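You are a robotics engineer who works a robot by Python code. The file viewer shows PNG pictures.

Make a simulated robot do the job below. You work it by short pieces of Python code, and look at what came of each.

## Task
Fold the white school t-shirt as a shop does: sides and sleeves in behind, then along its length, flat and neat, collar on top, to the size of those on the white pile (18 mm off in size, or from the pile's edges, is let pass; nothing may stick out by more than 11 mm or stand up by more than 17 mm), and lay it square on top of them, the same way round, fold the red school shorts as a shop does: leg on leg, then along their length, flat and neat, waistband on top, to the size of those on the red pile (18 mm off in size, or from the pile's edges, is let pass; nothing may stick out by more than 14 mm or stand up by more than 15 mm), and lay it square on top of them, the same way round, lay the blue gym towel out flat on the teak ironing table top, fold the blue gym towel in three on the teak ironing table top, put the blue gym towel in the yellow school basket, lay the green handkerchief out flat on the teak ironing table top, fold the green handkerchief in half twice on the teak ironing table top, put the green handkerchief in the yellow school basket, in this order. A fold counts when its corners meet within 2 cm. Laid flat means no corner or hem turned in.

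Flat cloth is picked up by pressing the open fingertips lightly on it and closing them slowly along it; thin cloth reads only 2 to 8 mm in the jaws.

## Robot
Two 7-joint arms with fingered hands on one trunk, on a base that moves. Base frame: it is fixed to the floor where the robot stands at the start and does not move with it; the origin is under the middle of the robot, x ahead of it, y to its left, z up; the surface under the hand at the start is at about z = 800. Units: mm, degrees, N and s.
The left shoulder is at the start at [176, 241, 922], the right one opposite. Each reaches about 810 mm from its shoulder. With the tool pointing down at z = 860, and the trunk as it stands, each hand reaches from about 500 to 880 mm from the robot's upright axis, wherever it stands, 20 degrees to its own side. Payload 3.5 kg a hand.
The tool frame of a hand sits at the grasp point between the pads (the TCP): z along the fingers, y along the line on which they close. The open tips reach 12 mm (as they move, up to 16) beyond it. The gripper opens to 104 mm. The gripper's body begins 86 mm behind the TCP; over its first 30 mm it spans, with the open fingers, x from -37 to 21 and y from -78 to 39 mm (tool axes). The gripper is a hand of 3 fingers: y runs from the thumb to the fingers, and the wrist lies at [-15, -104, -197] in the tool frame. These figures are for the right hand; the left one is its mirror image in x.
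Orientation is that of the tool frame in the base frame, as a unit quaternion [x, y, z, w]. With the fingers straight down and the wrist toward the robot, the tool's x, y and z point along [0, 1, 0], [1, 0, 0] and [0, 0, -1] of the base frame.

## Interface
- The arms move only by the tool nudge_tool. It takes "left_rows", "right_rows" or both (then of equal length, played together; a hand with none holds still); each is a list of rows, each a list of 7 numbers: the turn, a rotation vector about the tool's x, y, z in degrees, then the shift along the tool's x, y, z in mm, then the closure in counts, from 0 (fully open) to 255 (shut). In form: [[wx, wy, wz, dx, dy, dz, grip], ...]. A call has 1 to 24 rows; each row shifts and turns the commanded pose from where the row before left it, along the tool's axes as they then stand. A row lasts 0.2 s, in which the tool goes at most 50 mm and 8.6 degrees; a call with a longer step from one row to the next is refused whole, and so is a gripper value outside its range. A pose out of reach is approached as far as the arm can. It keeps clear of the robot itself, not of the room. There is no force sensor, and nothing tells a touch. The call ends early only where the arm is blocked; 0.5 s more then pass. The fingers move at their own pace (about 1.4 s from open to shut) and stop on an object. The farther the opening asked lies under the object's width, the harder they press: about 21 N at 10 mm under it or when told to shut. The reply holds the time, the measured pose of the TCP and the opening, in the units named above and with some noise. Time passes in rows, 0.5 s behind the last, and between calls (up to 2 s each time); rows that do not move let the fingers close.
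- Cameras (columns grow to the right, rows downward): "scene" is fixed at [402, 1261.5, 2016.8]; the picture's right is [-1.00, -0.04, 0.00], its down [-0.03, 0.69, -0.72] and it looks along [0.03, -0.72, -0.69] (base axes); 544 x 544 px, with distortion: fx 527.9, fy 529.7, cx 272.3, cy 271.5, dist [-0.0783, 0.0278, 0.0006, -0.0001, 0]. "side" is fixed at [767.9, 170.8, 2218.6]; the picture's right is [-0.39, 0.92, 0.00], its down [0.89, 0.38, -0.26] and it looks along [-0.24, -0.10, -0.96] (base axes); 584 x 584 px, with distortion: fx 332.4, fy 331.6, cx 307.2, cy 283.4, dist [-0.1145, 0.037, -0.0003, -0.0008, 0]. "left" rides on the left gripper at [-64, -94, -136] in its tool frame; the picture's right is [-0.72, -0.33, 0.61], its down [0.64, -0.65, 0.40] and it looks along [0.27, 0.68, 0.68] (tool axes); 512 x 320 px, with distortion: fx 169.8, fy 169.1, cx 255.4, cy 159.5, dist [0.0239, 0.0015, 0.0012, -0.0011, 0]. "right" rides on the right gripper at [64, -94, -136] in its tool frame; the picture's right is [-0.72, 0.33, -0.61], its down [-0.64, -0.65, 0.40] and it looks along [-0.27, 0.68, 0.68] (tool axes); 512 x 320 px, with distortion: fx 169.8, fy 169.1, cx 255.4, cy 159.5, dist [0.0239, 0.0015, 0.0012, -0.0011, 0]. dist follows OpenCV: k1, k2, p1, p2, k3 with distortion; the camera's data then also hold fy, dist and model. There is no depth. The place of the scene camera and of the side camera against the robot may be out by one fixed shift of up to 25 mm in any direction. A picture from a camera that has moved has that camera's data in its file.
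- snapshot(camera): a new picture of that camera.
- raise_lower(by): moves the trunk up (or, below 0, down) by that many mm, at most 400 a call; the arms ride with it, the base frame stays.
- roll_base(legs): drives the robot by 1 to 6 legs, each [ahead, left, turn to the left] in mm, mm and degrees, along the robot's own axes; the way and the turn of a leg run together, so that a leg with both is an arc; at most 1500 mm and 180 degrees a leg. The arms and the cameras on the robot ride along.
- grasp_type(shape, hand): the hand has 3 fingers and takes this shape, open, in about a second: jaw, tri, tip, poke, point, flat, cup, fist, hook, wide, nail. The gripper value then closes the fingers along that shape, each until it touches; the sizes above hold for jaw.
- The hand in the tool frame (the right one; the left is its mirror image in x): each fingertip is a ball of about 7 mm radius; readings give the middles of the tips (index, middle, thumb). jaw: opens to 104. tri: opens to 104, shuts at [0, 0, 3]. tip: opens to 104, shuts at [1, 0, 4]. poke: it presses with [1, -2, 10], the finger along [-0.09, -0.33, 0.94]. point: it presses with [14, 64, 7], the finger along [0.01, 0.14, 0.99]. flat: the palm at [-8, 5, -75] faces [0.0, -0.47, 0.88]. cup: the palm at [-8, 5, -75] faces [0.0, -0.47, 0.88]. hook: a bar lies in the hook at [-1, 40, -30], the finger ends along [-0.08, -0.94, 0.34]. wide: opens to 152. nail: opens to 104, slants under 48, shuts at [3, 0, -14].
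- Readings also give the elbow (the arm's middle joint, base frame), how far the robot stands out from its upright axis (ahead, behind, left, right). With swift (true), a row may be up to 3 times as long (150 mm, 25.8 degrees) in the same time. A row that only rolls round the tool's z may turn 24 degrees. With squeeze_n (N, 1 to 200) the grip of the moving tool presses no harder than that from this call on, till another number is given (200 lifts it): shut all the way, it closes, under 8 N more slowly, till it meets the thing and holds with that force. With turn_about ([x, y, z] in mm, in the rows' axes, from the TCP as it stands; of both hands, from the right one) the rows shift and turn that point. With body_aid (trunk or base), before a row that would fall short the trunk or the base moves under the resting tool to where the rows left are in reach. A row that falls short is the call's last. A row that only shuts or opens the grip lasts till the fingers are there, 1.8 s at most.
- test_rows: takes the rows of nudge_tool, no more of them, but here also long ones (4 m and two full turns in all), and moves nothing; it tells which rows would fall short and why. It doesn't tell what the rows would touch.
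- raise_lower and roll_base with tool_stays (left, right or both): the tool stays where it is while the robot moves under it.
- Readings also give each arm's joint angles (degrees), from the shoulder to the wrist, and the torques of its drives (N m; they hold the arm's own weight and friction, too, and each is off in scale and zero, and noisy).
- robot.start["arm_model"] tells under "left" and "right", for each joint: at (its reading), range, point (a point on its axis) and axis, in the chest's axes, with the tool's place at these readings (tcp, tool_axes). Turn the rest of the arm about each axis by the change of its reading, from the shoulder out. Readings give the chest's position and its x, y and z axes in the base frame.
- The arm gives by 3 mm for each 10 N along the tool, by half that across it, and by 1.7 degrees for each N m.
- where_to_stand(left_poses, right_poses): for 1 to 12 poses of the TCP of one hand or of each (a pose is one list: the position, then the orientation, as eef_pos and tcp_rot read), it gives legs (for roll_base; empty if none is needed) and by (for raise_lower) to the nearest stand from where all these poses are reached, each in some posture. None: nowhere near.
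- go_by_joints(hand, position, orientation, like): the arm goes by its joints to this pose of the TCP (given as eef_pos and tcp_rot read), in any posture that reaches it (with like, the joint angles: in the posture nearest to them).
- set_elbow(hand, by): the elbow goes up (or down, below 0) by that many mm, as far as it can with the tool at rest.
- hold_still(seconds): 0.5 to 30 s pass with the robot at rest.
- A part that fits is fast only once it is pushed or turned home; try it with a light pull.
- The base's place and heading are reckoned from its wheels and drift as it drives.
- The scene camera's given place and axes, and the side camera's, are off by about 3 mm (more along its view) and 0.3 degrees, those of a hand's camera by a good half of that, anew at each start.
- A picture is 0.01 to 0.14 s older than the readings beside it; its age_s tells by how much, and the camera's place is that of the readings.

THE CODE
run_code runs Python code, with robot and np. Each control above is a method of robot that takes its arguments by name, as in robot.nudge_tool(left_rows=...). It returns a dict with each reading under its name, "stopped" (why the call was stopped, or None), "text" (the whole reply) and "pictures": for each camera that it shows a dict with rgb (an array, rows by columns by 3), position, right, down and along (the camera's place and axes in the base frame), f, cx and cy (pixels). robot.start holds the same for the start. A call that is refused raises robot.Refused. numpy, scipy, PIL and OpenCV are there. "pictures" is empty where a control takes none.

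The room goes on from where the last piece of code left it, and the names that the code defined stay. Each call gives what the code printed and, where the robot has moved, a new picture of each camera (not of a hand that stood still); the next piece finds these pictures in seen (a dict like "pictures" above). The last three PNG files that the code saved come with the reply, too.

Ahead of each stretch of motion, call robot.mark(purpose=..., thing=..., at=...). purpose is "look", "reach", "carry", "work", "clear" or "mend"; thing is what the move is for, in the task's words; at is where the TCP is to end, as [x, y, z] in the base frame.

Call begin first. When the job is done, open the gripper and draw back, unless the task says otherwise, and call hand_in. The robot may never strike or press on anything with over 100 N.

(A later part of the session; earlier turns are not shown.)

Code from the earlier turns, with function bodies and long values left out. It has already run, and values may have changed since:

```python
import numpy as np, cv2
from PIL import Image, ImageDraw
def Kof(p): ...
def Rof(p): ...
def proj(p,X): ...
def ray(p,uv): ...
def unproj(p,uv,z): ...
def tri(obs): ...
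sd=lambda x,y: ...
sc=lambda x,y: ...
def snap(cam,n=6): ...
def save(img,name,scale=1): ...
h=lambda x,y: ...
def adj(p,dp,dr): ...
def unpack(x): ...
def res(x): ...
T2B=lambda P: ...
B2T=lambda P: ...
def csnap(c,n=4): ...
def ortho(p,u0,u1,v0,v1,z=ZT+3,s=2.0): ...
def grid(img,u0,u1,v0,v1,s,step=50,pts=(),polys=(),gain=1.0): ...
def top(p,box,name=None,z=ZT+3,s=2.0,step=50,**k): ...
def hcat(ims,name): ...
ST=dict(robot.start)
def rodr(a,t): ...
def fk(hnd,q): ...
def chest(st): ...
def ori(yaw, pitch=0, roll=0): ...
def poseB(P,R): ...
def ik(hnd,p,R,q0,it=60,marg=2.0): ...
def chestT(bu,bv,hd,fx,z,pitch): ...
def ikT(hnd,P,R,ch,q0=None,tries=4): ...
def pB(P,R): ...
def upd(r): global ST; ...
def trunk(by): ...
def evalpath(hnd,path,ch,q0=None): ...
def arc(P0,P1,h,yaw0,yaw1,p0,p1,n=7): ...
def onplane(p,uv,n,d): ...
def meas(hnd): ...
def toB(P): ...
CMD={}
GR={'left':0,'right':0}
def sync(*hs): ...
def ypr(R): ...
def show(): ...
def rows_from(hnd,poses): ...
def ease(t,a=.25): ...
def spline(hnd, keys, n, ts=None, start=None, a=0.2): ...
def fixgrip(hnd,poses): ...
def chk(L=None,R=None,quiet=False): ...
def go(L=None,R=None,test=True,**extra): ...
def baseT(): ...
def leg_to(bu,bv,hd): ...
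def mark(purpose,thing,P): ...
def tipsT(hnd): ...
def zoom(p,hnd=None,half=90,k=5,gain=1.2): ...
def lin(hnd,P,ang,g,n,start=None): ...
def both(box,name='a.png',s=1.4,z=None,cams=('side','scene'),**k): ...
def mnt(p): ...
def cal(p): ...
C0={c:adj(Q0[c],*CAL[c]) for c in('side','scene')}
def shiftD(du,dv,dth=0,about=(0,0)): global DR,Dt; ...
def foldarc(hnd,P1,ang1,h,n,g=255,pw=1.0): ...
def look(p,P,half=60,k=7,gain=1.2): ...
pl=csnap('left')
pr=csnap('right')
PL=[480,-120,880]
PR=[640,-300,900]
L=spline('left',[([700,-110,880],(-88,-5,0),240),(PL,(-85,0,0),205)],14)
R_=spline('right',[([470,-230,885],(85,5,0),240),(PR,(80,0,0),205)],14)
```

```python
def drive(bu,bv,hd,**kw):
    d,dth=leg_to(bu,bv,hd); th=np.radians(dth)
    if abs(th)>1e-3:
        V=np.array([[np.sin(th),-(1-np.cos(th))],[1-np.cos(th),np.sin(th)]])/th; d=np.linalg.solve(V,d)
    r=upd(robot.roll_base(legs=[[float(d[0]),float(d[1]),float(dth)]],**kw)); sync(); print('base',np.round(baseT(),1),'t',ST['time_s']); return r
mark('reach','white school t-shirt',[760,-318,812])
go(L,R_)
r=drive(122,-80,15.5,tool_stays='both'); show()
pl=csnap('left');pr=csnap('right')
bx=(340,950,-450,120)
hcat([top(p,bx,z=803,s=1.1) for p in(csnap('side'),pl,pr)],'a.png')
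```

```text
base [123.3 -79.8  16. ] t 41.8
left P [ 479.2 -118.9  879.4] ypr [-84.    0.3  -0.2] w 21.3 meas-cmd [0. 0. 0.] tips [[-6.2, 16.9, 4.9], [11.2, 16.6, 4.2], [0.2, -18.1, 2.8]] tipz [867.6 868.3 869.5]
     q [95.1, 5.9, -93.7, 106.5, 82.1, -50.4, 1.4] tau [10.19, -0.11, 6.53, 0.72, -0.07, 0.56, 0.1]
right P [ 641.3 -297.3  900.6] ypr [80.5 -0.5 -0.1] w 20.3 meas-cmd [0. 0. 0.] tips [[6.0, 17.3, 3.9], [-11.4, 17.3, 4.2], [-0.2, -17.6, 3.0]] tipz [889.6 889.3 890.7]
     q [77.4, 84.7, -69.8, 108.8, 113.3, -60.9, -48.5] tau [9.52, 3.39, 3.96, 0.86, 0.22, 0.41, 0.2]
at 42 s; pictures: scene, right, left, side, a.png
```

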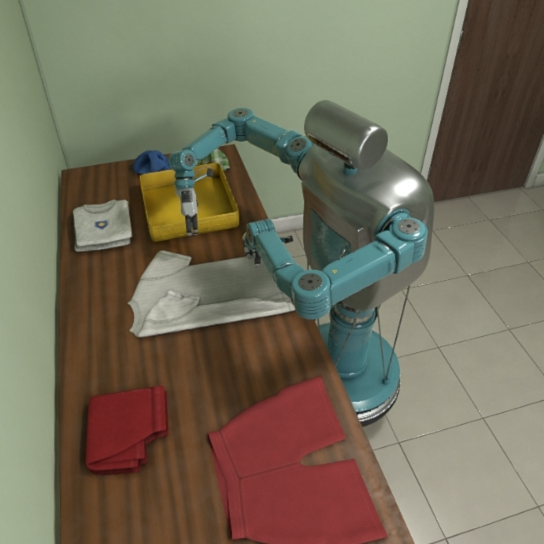

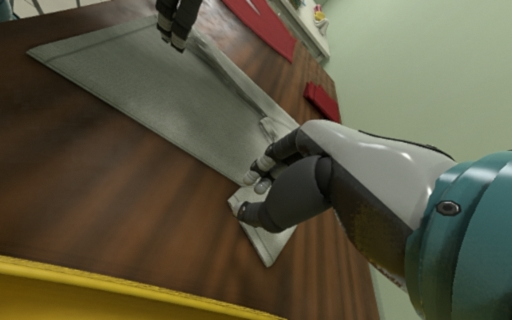

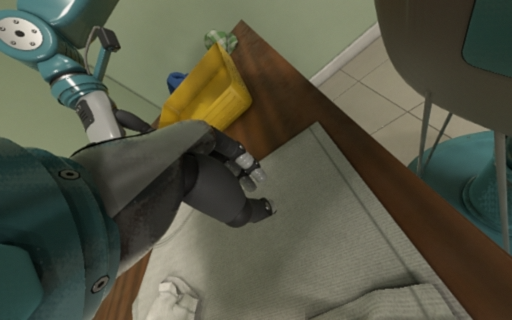

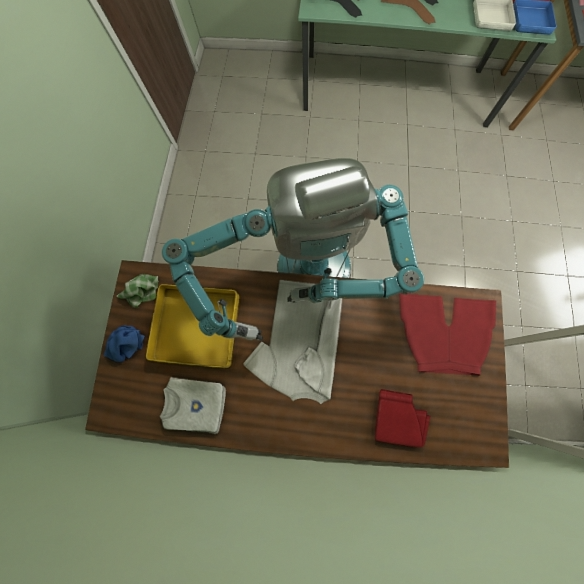

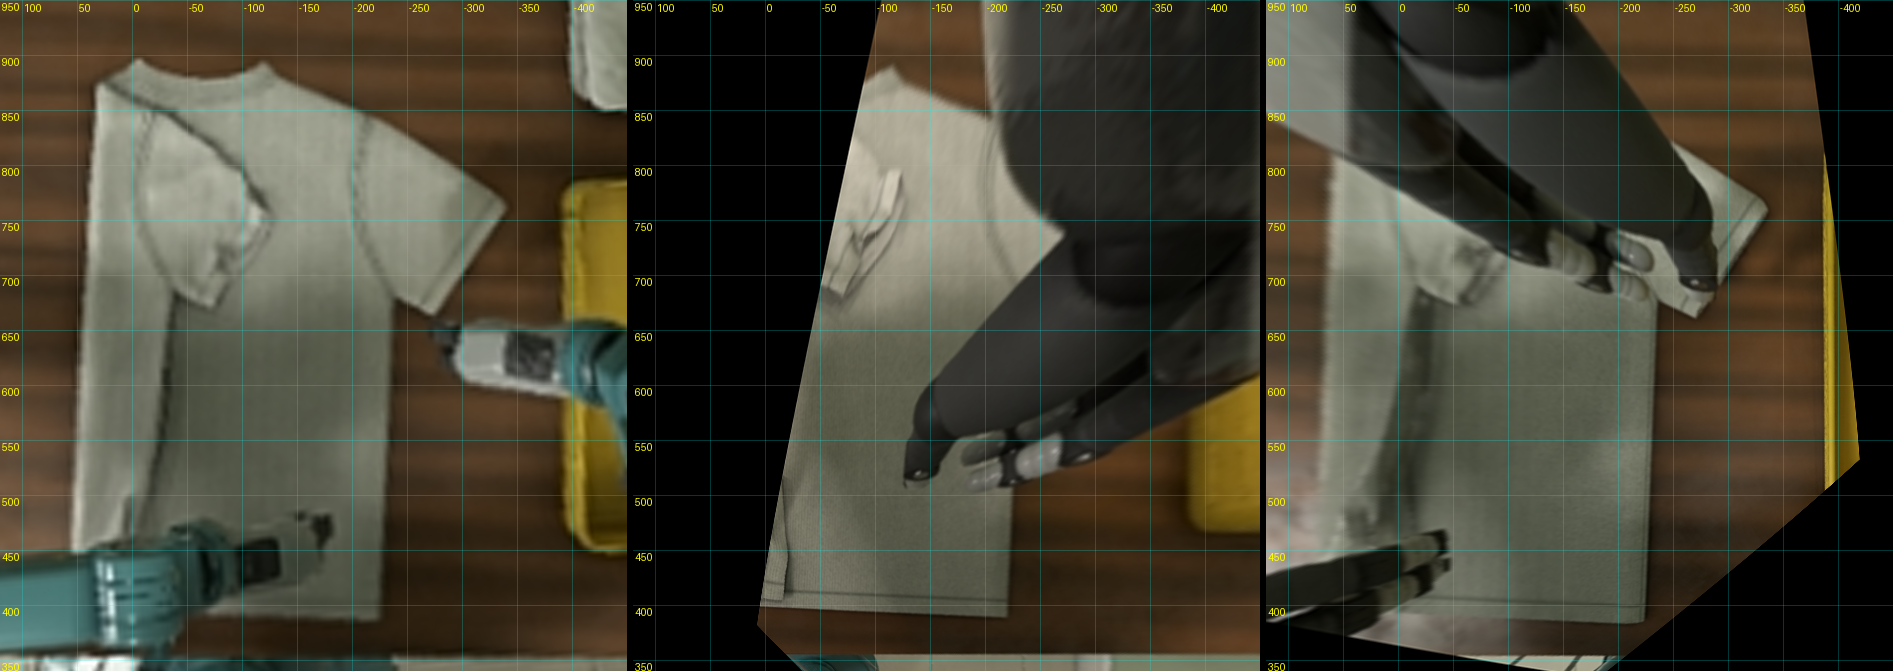

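```python
shiftD(1,-3.5)
L=spline('left',[([414,-203,812],(-92,0,-3),200)],10)
R_=spline('right',[([755,-308,850],(88,0,0),200),([760,-310,812],(88,0,0),200)],10)
sv=dict(CMD); CMD['left']=L[-1][:2]; CMD['right']=R_[-1][:2]
L2=foldarc('left',[418,-90,821],(-92,15,-3),40,10); R2=foldarc('right',[772,0,824],(88,-15,0),110,10); CMD.update(sv)
if chk(L+L2,R_+R2):
    L=spline('left',[([414,-203,826],(-92,0,-3),200)],9)
    R_=spline('right',[([750,-308,855],(88,0,0),200),([760,-310,826],(88,0,0),200)],9)
    go(L,R_); show()
    pl=csnap('left');pr=csnap('right')
    hcat([top(pl,(350,550,-300,-80),z=803,s=4,pts=tipsT('left')[:,:2],step=20,gain=1.3),top(pr,(660,860,-380,-160),z=803,s=4,pts=tipsT('right')[:,:2],step=20)],'a.png')
```

```text
left 20 max turn 1.8 max step 20.9
right 20 max turn 1.8 max step 56.9
every row is in reach
left fingertips at the last pose, as now bent (base frame): [[422.0, 28.0, 823.0], [438.0, 32.0, 822.0], [417.0, 62.0, 814.0]]
right fingertips at the last pose, as now bent (base frame): [[721.0, 254.0, 816.0], [737.0, 259.0, 816.0], [736.0, 224.0, 826.0]]
left P [ 415.1 -201.4  827. ] ypr [-92.1  -0.2  -2.8] w 23.5 meas-cmd [1.1 1.6 1. ] tips [[-5.9, 17.9, 4.4], [10.8, 17.8, 4.2], [0.0, -19.2, 3.4]] tipz [815.8 815.2 816.7]
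     q [78.7, -8.0, -92.6, 99.8, 70.9, -57.5, -0.1] tau [8.81, -2.36, 6.25, 2.17, -0.04, 0.62, 0.11]
right P [ 761.  -311.4  825.7] ypr [88.   0.1 -0. ] w 22.1 meas-cmd [ 1.  -1.4 -0.3] tips [[6.2, 18.5, 3.8], [-10.8, 18.8, 3.8], [-0.1, -19.4, 3.1]] tipz [814.9 814.9 815.6]
     q [75.8, 58.5, -68.5, 63.2, 114.8, -72.7, -77.1] tau [15.76, 3.8, 3.48, 1.74, 0.3, 0.14, 0.22]
at 44 s; pictures: scene, right, left, side, a.png
```

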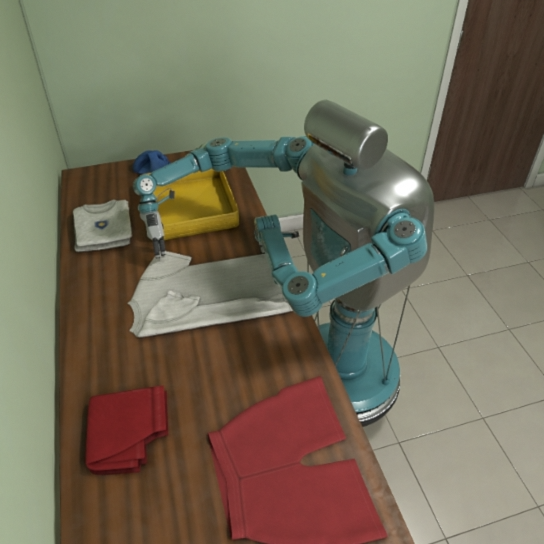

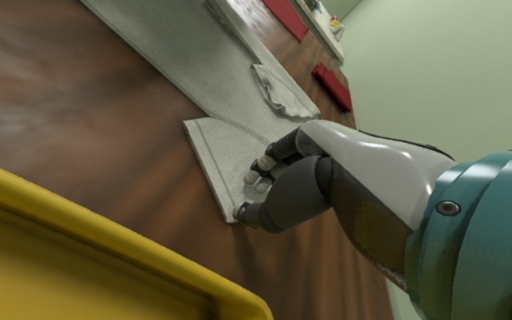

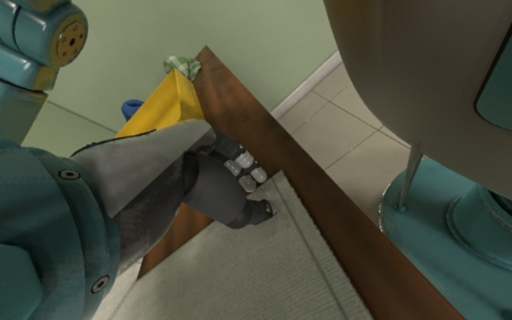

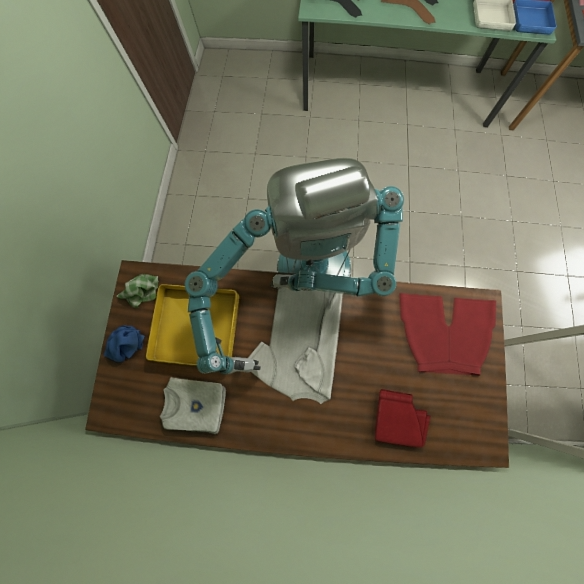

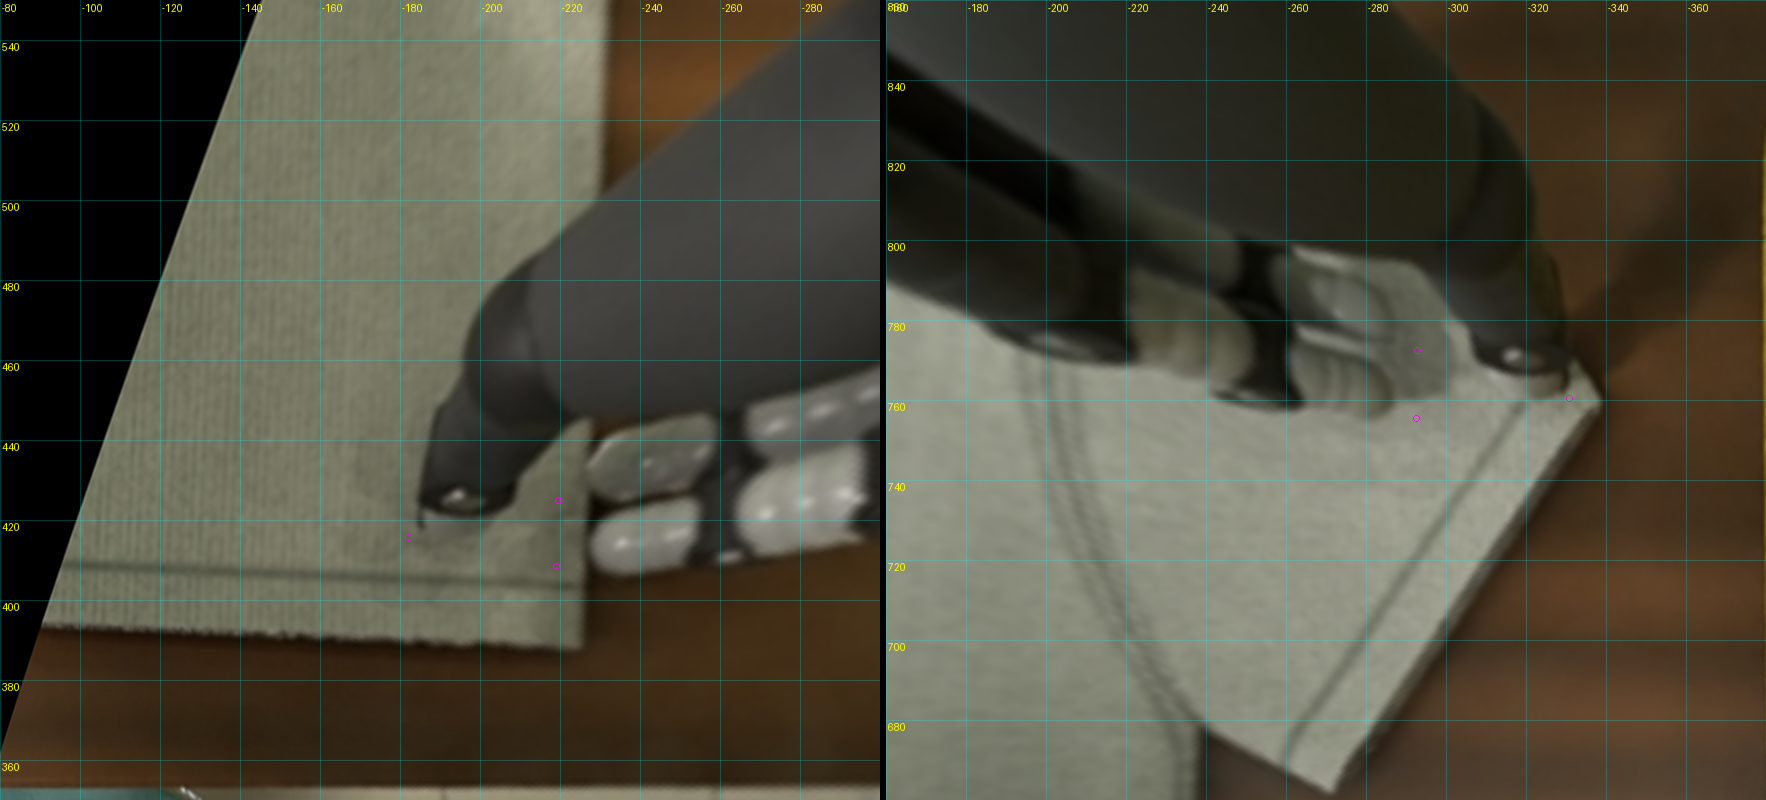

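```python
def pinch_rows(hnd,dP,n=4,hold=2,g1=255):
    P,R=CMD[hnd]; g0=GR[hnd]; out=[]
    for i in range(1,n+1+hold):
        out.append((P+np.array(dP,float)*min(1,i/n),R,g0+(g1-g0)*min(1,(i-1)/n)))
    return out
L=spline('left',[([413,-211,811],(-92,0,-3),200)],3)
R_=spline('right',[([759,-309,811],(88,0,0),200)],3)
go(L,R_); show(); pl0=csnap('left');pr0=csnap('right')
mark('work','white school t-shirt',[759,-299,811])
go(pinch_rows('left',[0,10,0]),pinch_rows('right',[0,10,0])); show()
pl=csnap('left');pr=csnap('right')
hcat([zoom(pl0,half=50,k=5,gain=1.5),zoom(pl,half=50,k=5,gain=1.5),zoom(pr0,half=50,k=5),zoom(pr,half=50,k=5)],'b.png')
ps=both((350,950,-400,270),pts=[meas('left')[0][:2],meas('right')[0][:2]])
```

```text
left P [ 414.1 -208.5  814. ] ypr [-92.1  -0.3  -2.6] w 24.0 meas-cmd [1.1 2.5 3. ] tips [[-5.9, 17.9, 4.4], [11.4, 18.4, 2.4], [1.7, -20.8, 2.9]] tipz [802.8 804.  804.1]
     q [74.1, -9.1, -91.6, 97.7, 67.7, -59.4, -1.9] tau [8.29, -3.78, 5.35, 2.21, -0.01, 0.41, 0.07]
right P [ 759.2 -310.2  812.4] ypr [88.   0.1 -0.1] w 22.3 meas-cmd [ 0.2 -1.2  1.4] tips [[6.2, 18.5, 3.8], [-10.8, 18.8, 3.8], [-0.1, -19.4, 3.1]] tipz [801.6 801.7 802.3]
     q [74.3, 58.2, -68.5, 62.9, 114.8, -71.3, -78.0] tau [13.98, 3.61, 2.72, 1.59, 0.19, 0.16, 0.12]
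left P [ 412.  -199.8  812.7] ypr [-92.1  -0.2  -2.8] w 5.2 meas-cmd [-1.   1.2  1.7] tips [[-6.5, 8.8, 2.7], [11.3, 6.3, 1.9], [-0.7, -1.8, -0.3]] tipz [803.3 803.2 806. ]
     q [74.1, -7.3, -91.6, 99.4, 67.7, -59.4, -2.1] tau [8.3, -3.01, 5.78, 1.92, -0.03, 0.44, 0.01]
right P [ 759.8 -298.7  811.7] ypr [88.   0.1 -0. ] w 5.0 meas-cmd [0.8 0.3 0.7] tips [[4.5, 5.8, 1.6], [-11.0, 4.3, 0.9], [-0.5, 2.7, -2.4]] tipz [803.1 803.8 807.1]
     q [74.2, 57.6, -68.5, 64.2, 114.1, -70.4, -76.4] tau [15.43, 3.39, 3.18, 1.53, 0.22, 0.1, 0.15]
at 48 s; pictures: scene, right, left, side, a.png
```

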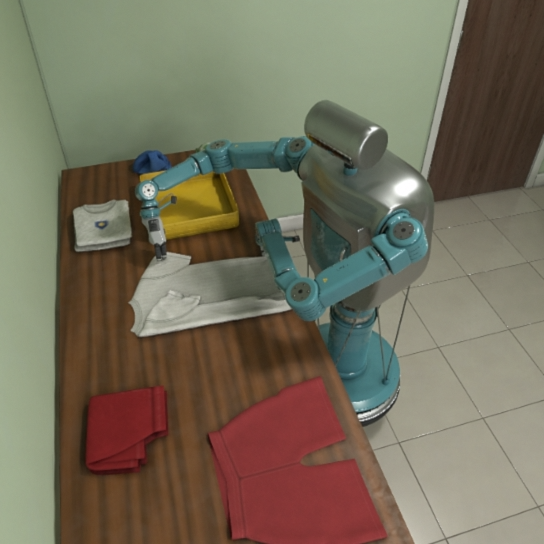

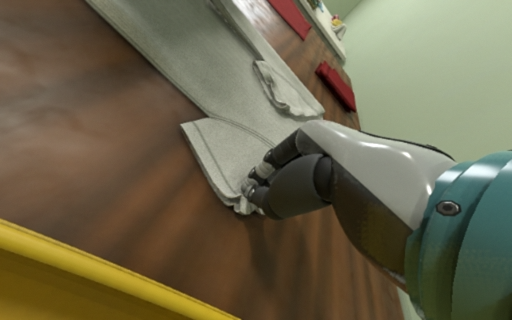

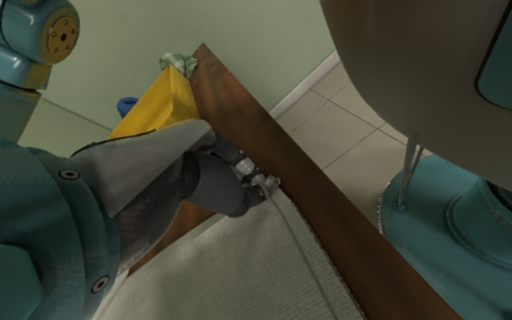

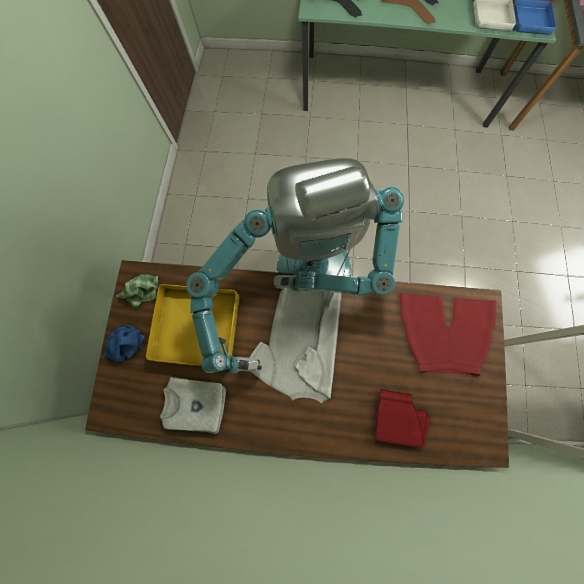

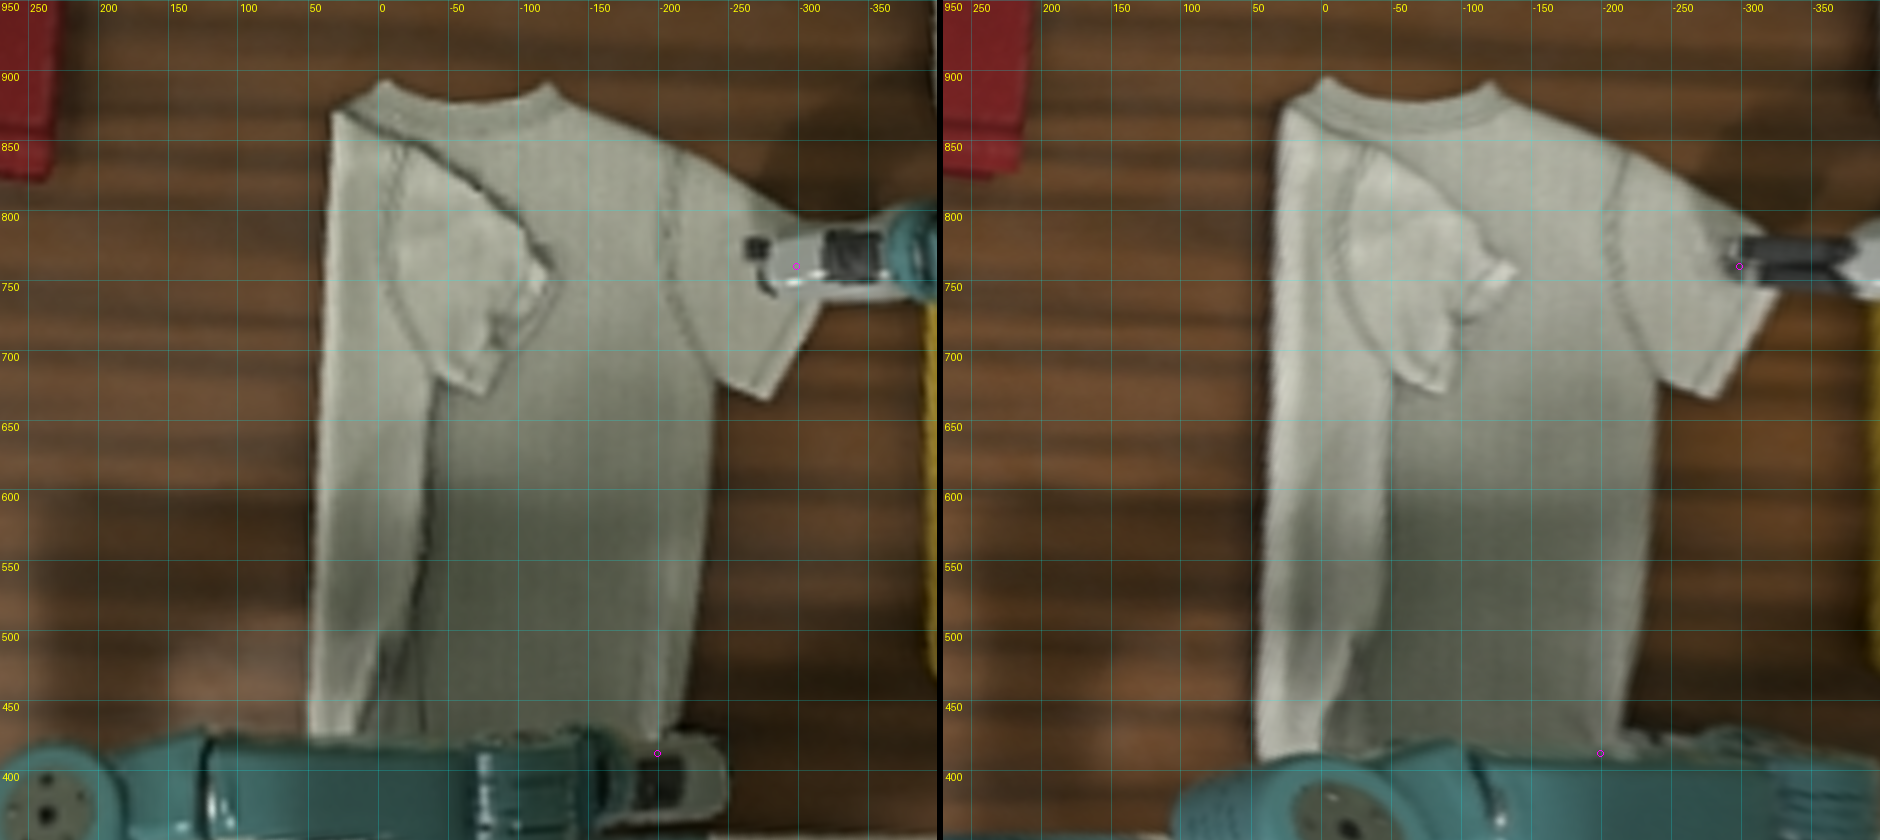

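```python
def hcat(ims,name):
    W=sum(i.width for i in ims)+6*(len(ims)-1);H=max(i.height for i in ims); o=Image.new('RGB',(W,H)); x=0
    for i in ims: o.paste(i,(x,0)); x+=i.width+6
    if W>1950: o=o.resize((1950,int(H*1950/W)),Image.BICUBIC); print('(picture shrunk)')
    o.save(name)
L=foldarc('left',[417,-89,821],(-92,15,-3),42,18)
R_=foldarc('right',[770,-21,829],(88,-15,0),108,18)
mark('work','white school t-shirt',[770,-21,829])
go(L,R_); show()
pl=csnap('left');pr=csnap('right'); hcat([zoom(pl,gain=1.5),zoom(pr)],'b.png')
ps=both((350,950,-300,150),s=1.8,pts=[meas('left')[0][:2],meas('right')[0][:2]],z=805)
```

```text
left P [415.7 -87.8 823. ] ypr [-92.2  14.7  -3.1] w 3.4 meas-cmd [-1.3  1.2  2. ] tips [[-6.5, 8.8, 2.7], [12.1, 5.4, 2.0], [0.1, -1.3, -0.2]] tipz [816.  814.8 815.9]
     q [67.1, 22.3, -84.3, 117.1, 78.4, -48.7, -21.8] tau [8.41, -0.33, 5.49, 2.98, 0.23, 0.59, 0.15]
right P [770.4 -20.9 828.7] ypr [ 87.9 -14.6  -0. ] w 0.1 meas-cmd [ 0.4  0.1 -0.3] tips [[4.2, -1.2, 1.6], [-10.7, 6.3, 4.4], [-5.3, 4.2, 0.3]] tipz [820.5 815.9 820.4]
     q [89.4, 13.8, -80.6, 44.0, 93.1, -70.1, -45.7] tau [22.86, -0.12, 2.56, 1.93, 0.12, 0.3, 0.2]
at 53 s; pictures: scene, right, left, side, b.png, a.png
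```

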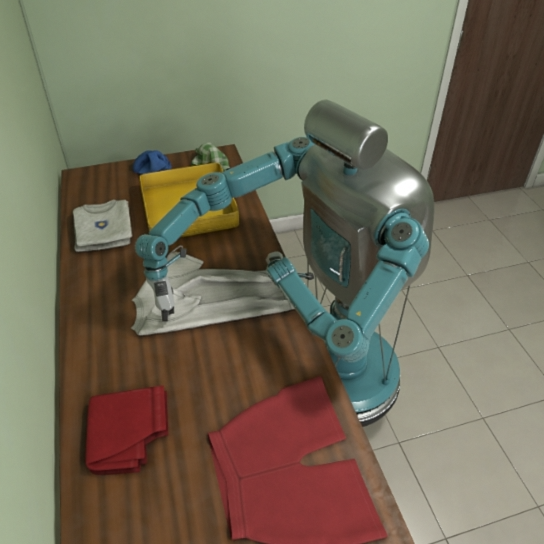

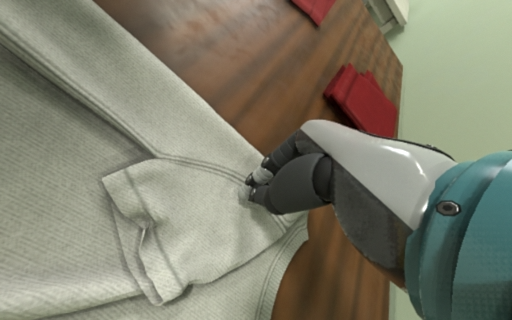

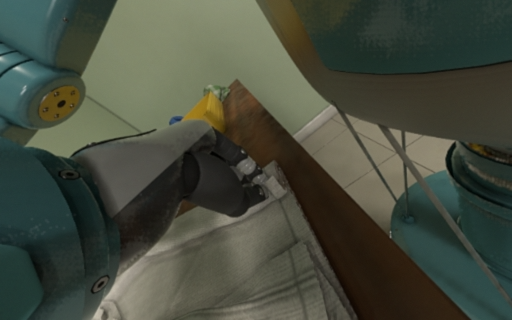

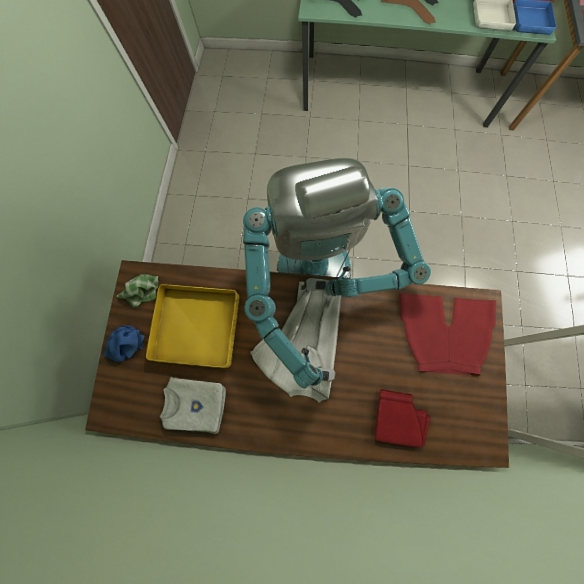

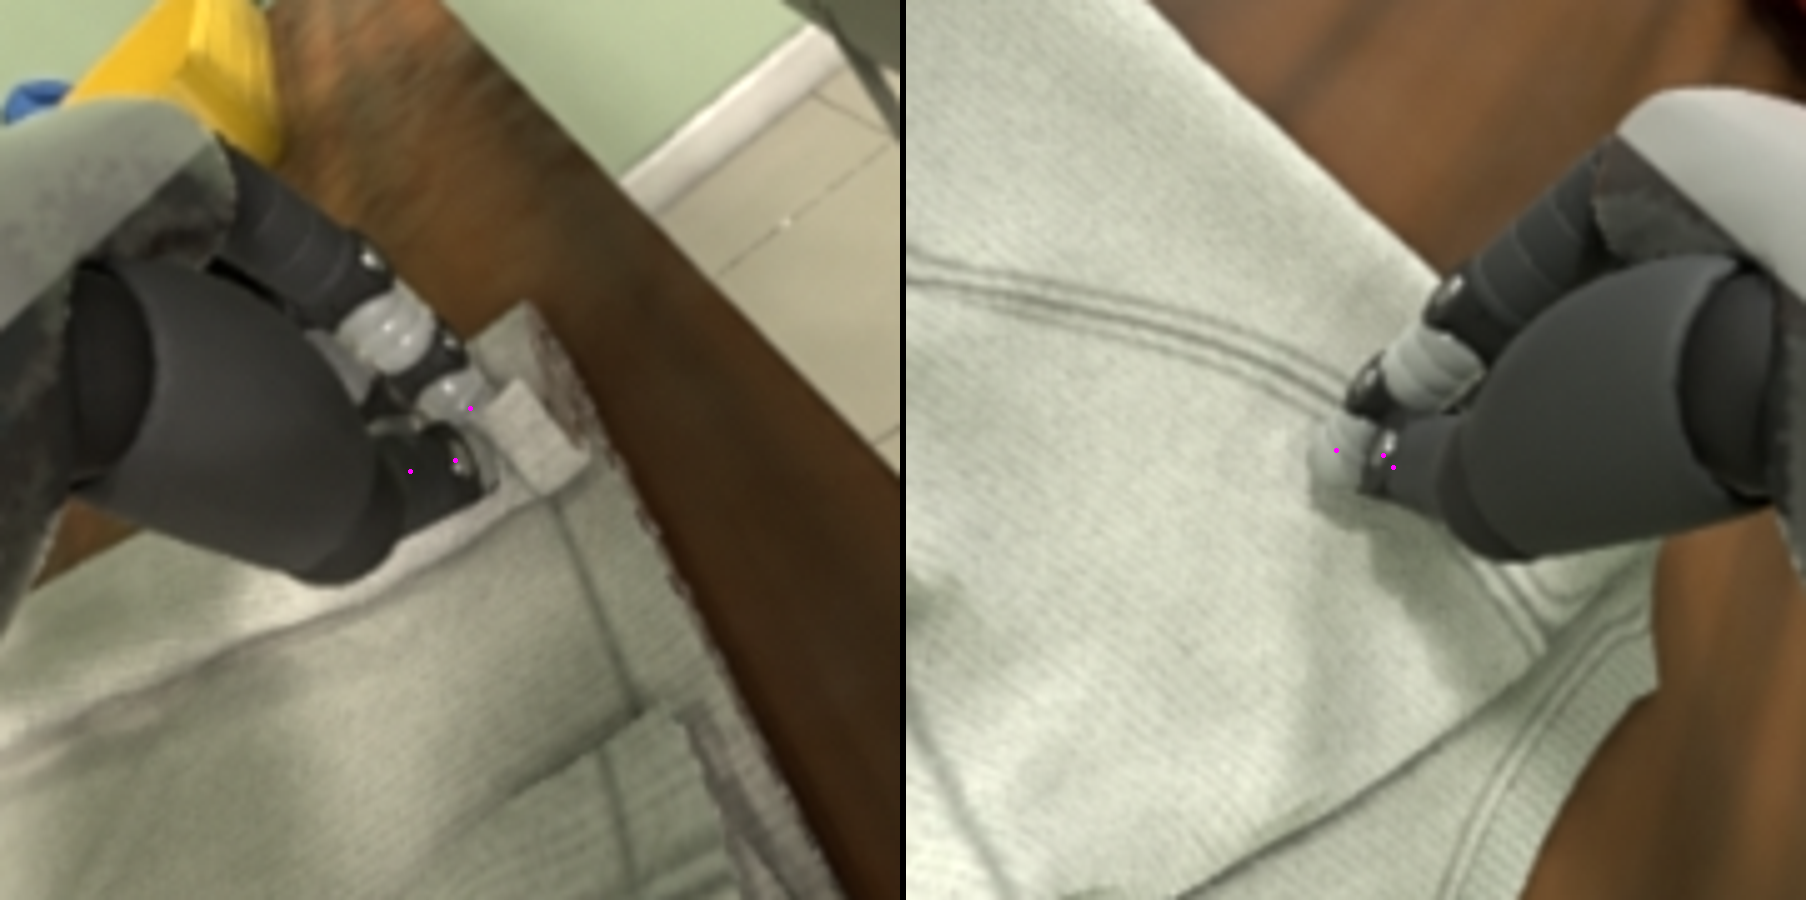

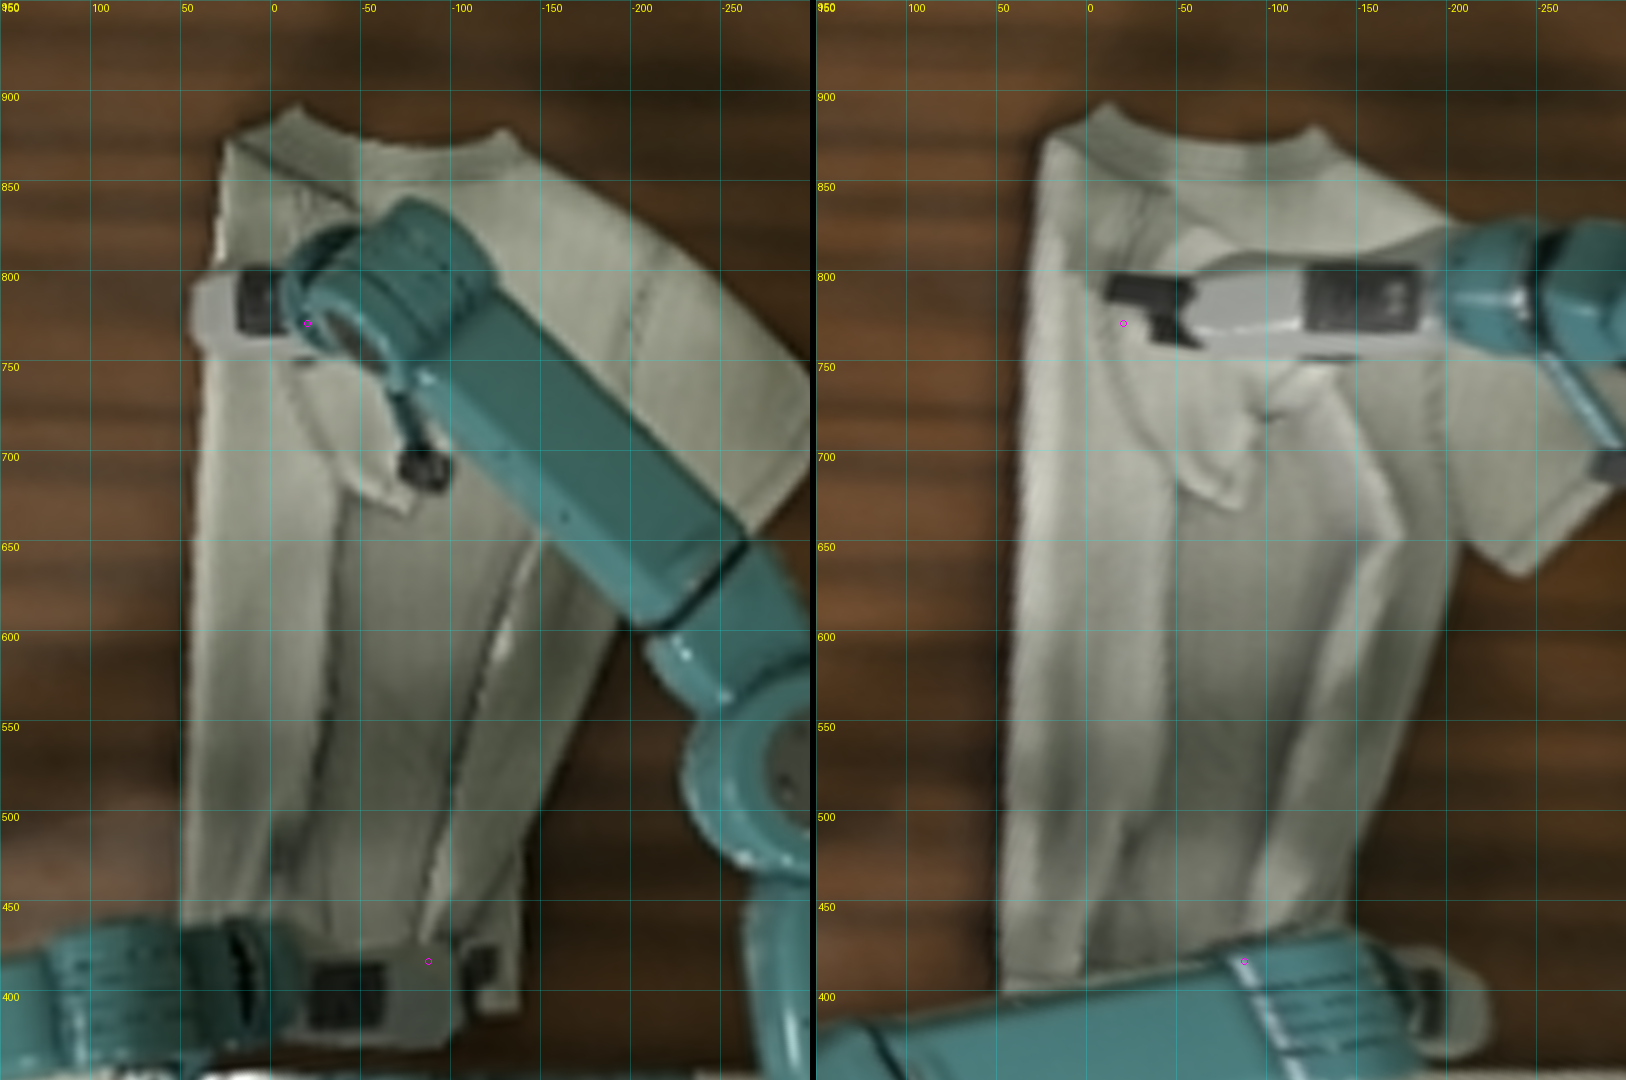

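```python
mark('mend','white school t-shirt',[735,-290,845])
L=foldarc('left',[413,-201,816],(-92,0,-3),40,16)
R_=spline('right',[([760,-90,875],(88,-10,0),220),([735,-250,870],(85,0,0),175),([728,-282,848],(85,0,0),175)],16)
go(L,R_); show()
pr=csnap('right'); top(pr,(600,860,-380,-120),'b.png',z=803,s=3.5,pts=tipsT('right')[:,:2],step=20)
ps=both((350,950,-380,120),s=1.8,pts=[meas('left')[0][:2],meas('right')[0][:2]],z=805)
```

```text
left P [ 412.2 -199.9  816.4] ypr [-91.9  -0.1  -3. ] w 3.4 meas-cmd [-0.8  1.1  0.4] tips [[-6.5, 8.8, 2.7], [12.1, 5.4, 2.0], [0.1, -1.3, -0.2]] tipz [807.  806.8 809.6]
     q [74.3, -7.5, -91.1, 99.6, 67.9, -59.9, -1.7] tau [8.54, -3.22, 6.19, 2.45, 0.05, 0.53, 0.06]
right P [ 728.9 -283.4  848.7] ypr [85.1  0.1 -0. ] w 30.5 meas-cmd [ 0.9 -1.4  0.7] tips [[5.9, 23.1, 4.0], [-11.7, 23.3, 4.4], [0.0, -23.8, 3.2]] tipz [837.7 837.3 838.5]
     q [75.3, 65.3, -69.0, 81.3, 112.5, -66.0, -63.1] tau [14.13, 3.55, 4.03, 1.13, 0.35, 0.14, 0.11]
at 56 s; pictures: scene, right, left, side, b.png, a.png
```

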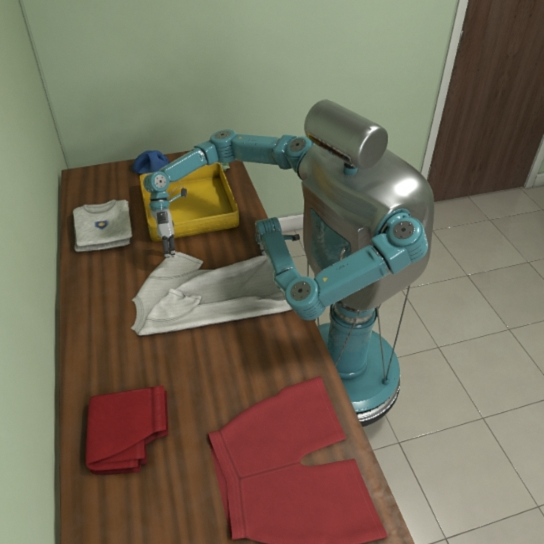

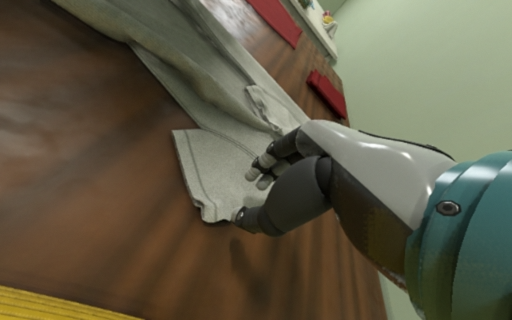

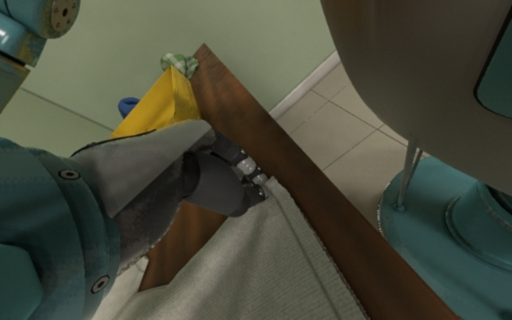

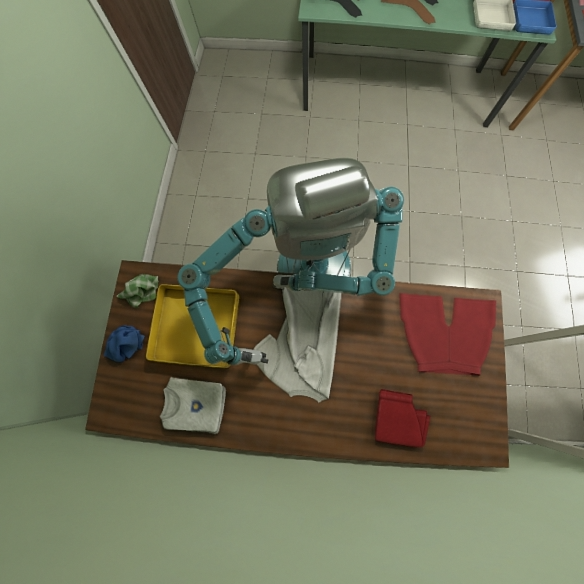

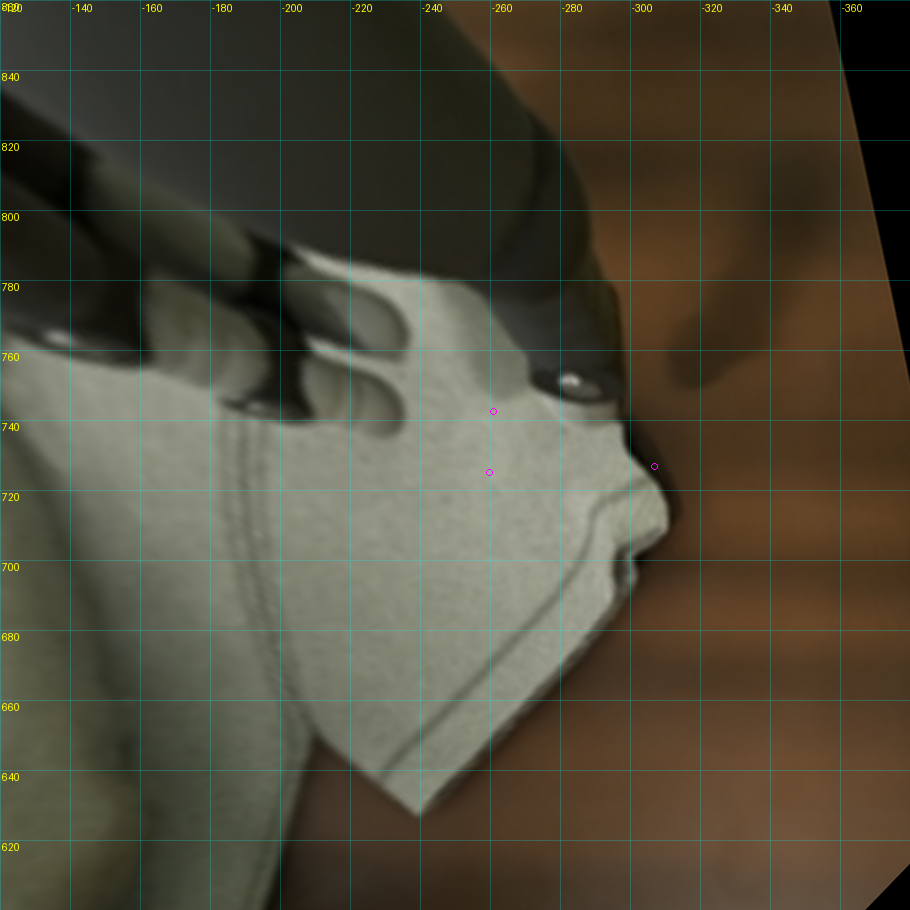

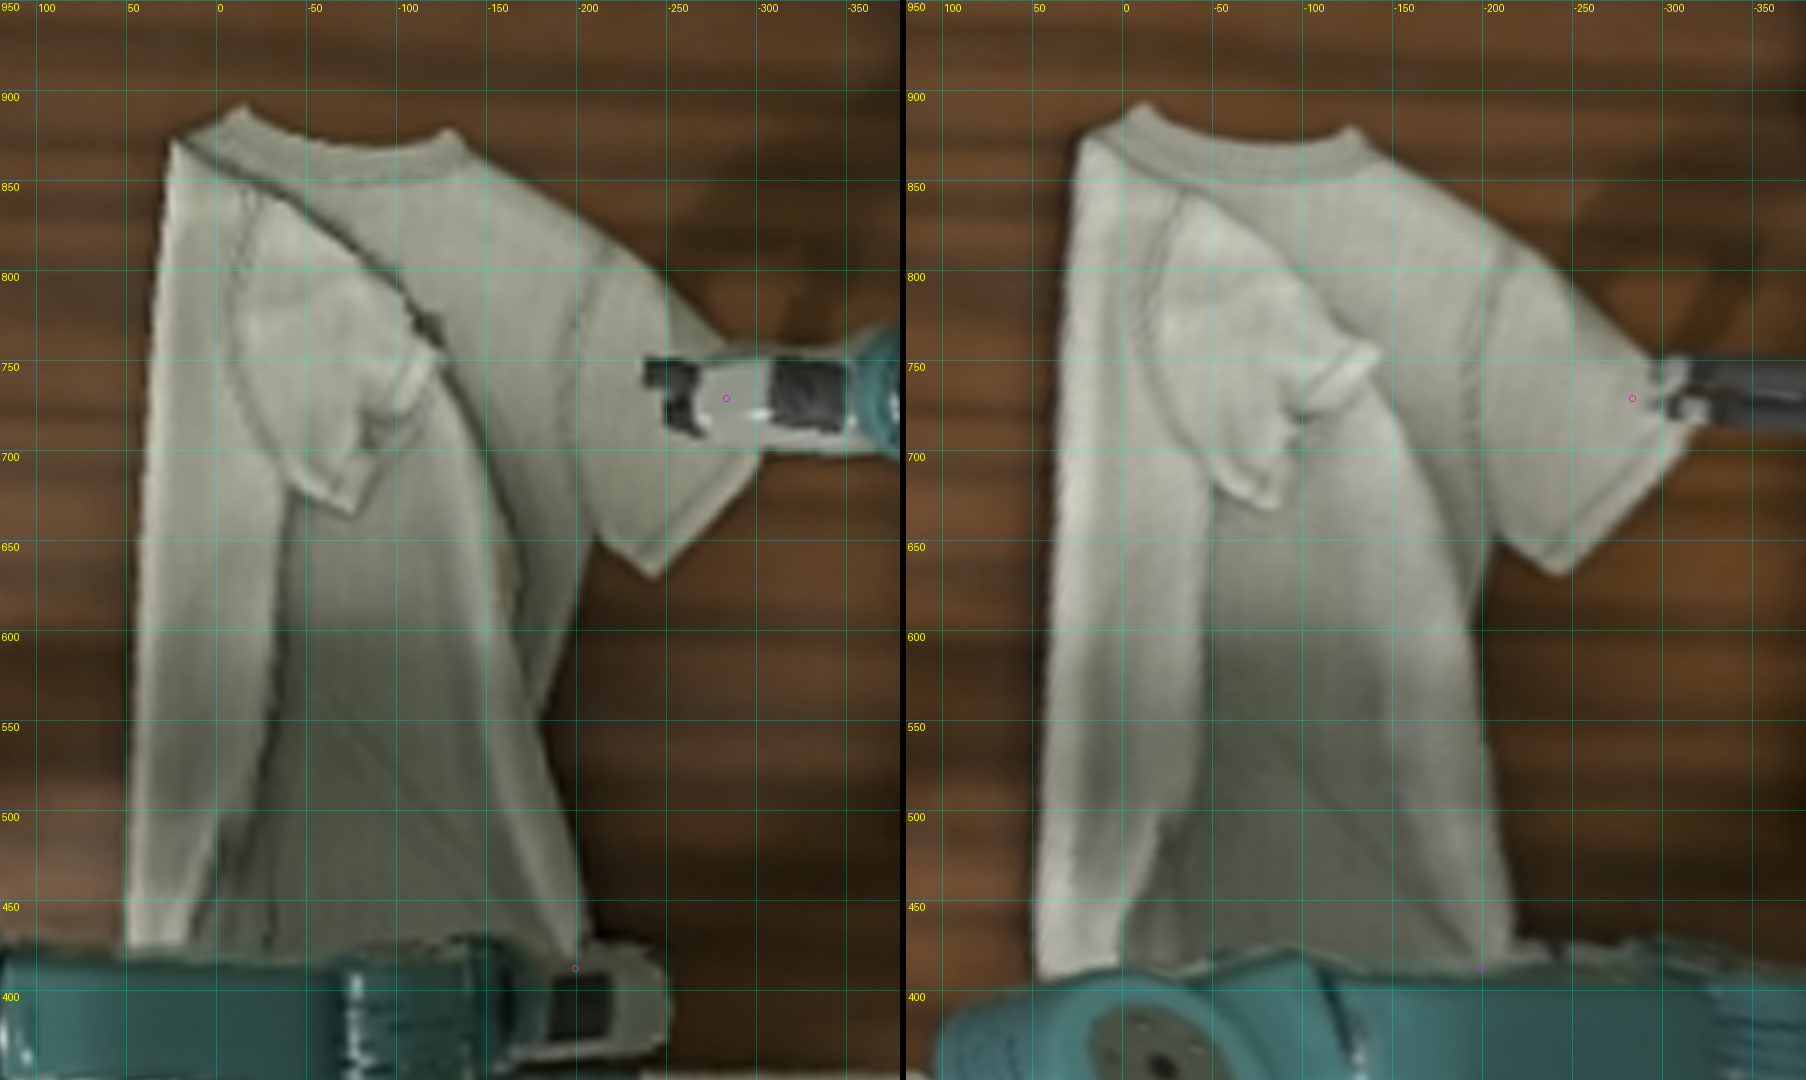

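```python
def yv(yaw): return np.array([np.cos(np.radians(yaw)),np.sin(np.radians(yaw)),0])
R_=spline('right',[([720,-271,825],(76,0,0),162),([720,-271,809.5],(76,0,0),162)],6)
go(None,R_); show(); pr0=csnap('right')
go(None,pinch_rows('right',yv(76)*17,n=6,hold=3)); show()
pr=csnap('right'); hcat([zoom(pr0,half=70,k=6),zoom(pr,half=70,k=6)],'b.png')
```

```text
left P [ 412.1 -199.6  816.7] ypr [-91.7  -0.2  -2.6] w 3.4 meas-cmd [-0.9  1.4  0.7] tips [[-6.5, 8.8, 2.7], [12.1, 5.4, 2.0], [0.1, -1.3, -0.2]] tipz [807.3 807.1 809.9]
     q [74.3, -7.5, -91.1, 99.6, 67.9, -59.9, -1.7] tau [8.21, -3.2, 5.98, 2.22, 0.11, 0.6, 0.06]
right P [ 720.2 -271.3  812.8] ypr [75.8  0.1 -0. ] w 36.3 meas-cmd [ 0.2 -0.3  3.3] tips [[5.9, 26.1, 3.8], [-11.0, 25.9, 4.8], [0.8, -26.3, 2.9]] tipz [802.1 801.1 802.8]
     q [70.2, 67.1, -70.6, 88.0, 107.3, -53.9, -51.9] tau [11.39, 3.97, 2.65, 1.08, -0.17, 0.07, 0.11]
left P [ 412.  -199.7  816.7] ypr [-91.7  -0.2  -2.6] w 3.4 meas-cmd [-1.   1.3  0.7] tips [[-6.5, 8.8, 2.7], [12.1, 5.4, 2.0], [0.1, -1.3, -0.2]] tipz [807.3 807.1 809.9]
     q [74.3, -7.5, -91.1, 99.6, 67.9, -59.9, -1.7] tau [8.46, -3.39, 6.2, 2.06, 0.12, 0.54, 0.08]
right P [ 724.3 -253.6  812.1] ypr [75.7  0.2 -0.1] w 6.9 meas-cmd [0.2 0.9 2.6] tips [[6.5, 10.1, 3.7], [-11.2, 5.6, 0.4], [1.8, -3.9, 1.0]] tipz [801.4 804.7 804.1]
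     q [70.9, 64.8, -70.7, 87.3, 105.6, -53.7, -49.8] tau [10.4, 2.69, 2.22, 1.31, 0.04, -0.34, 0.08]
at 61 s; pictures: scene, right, side, b.png
```

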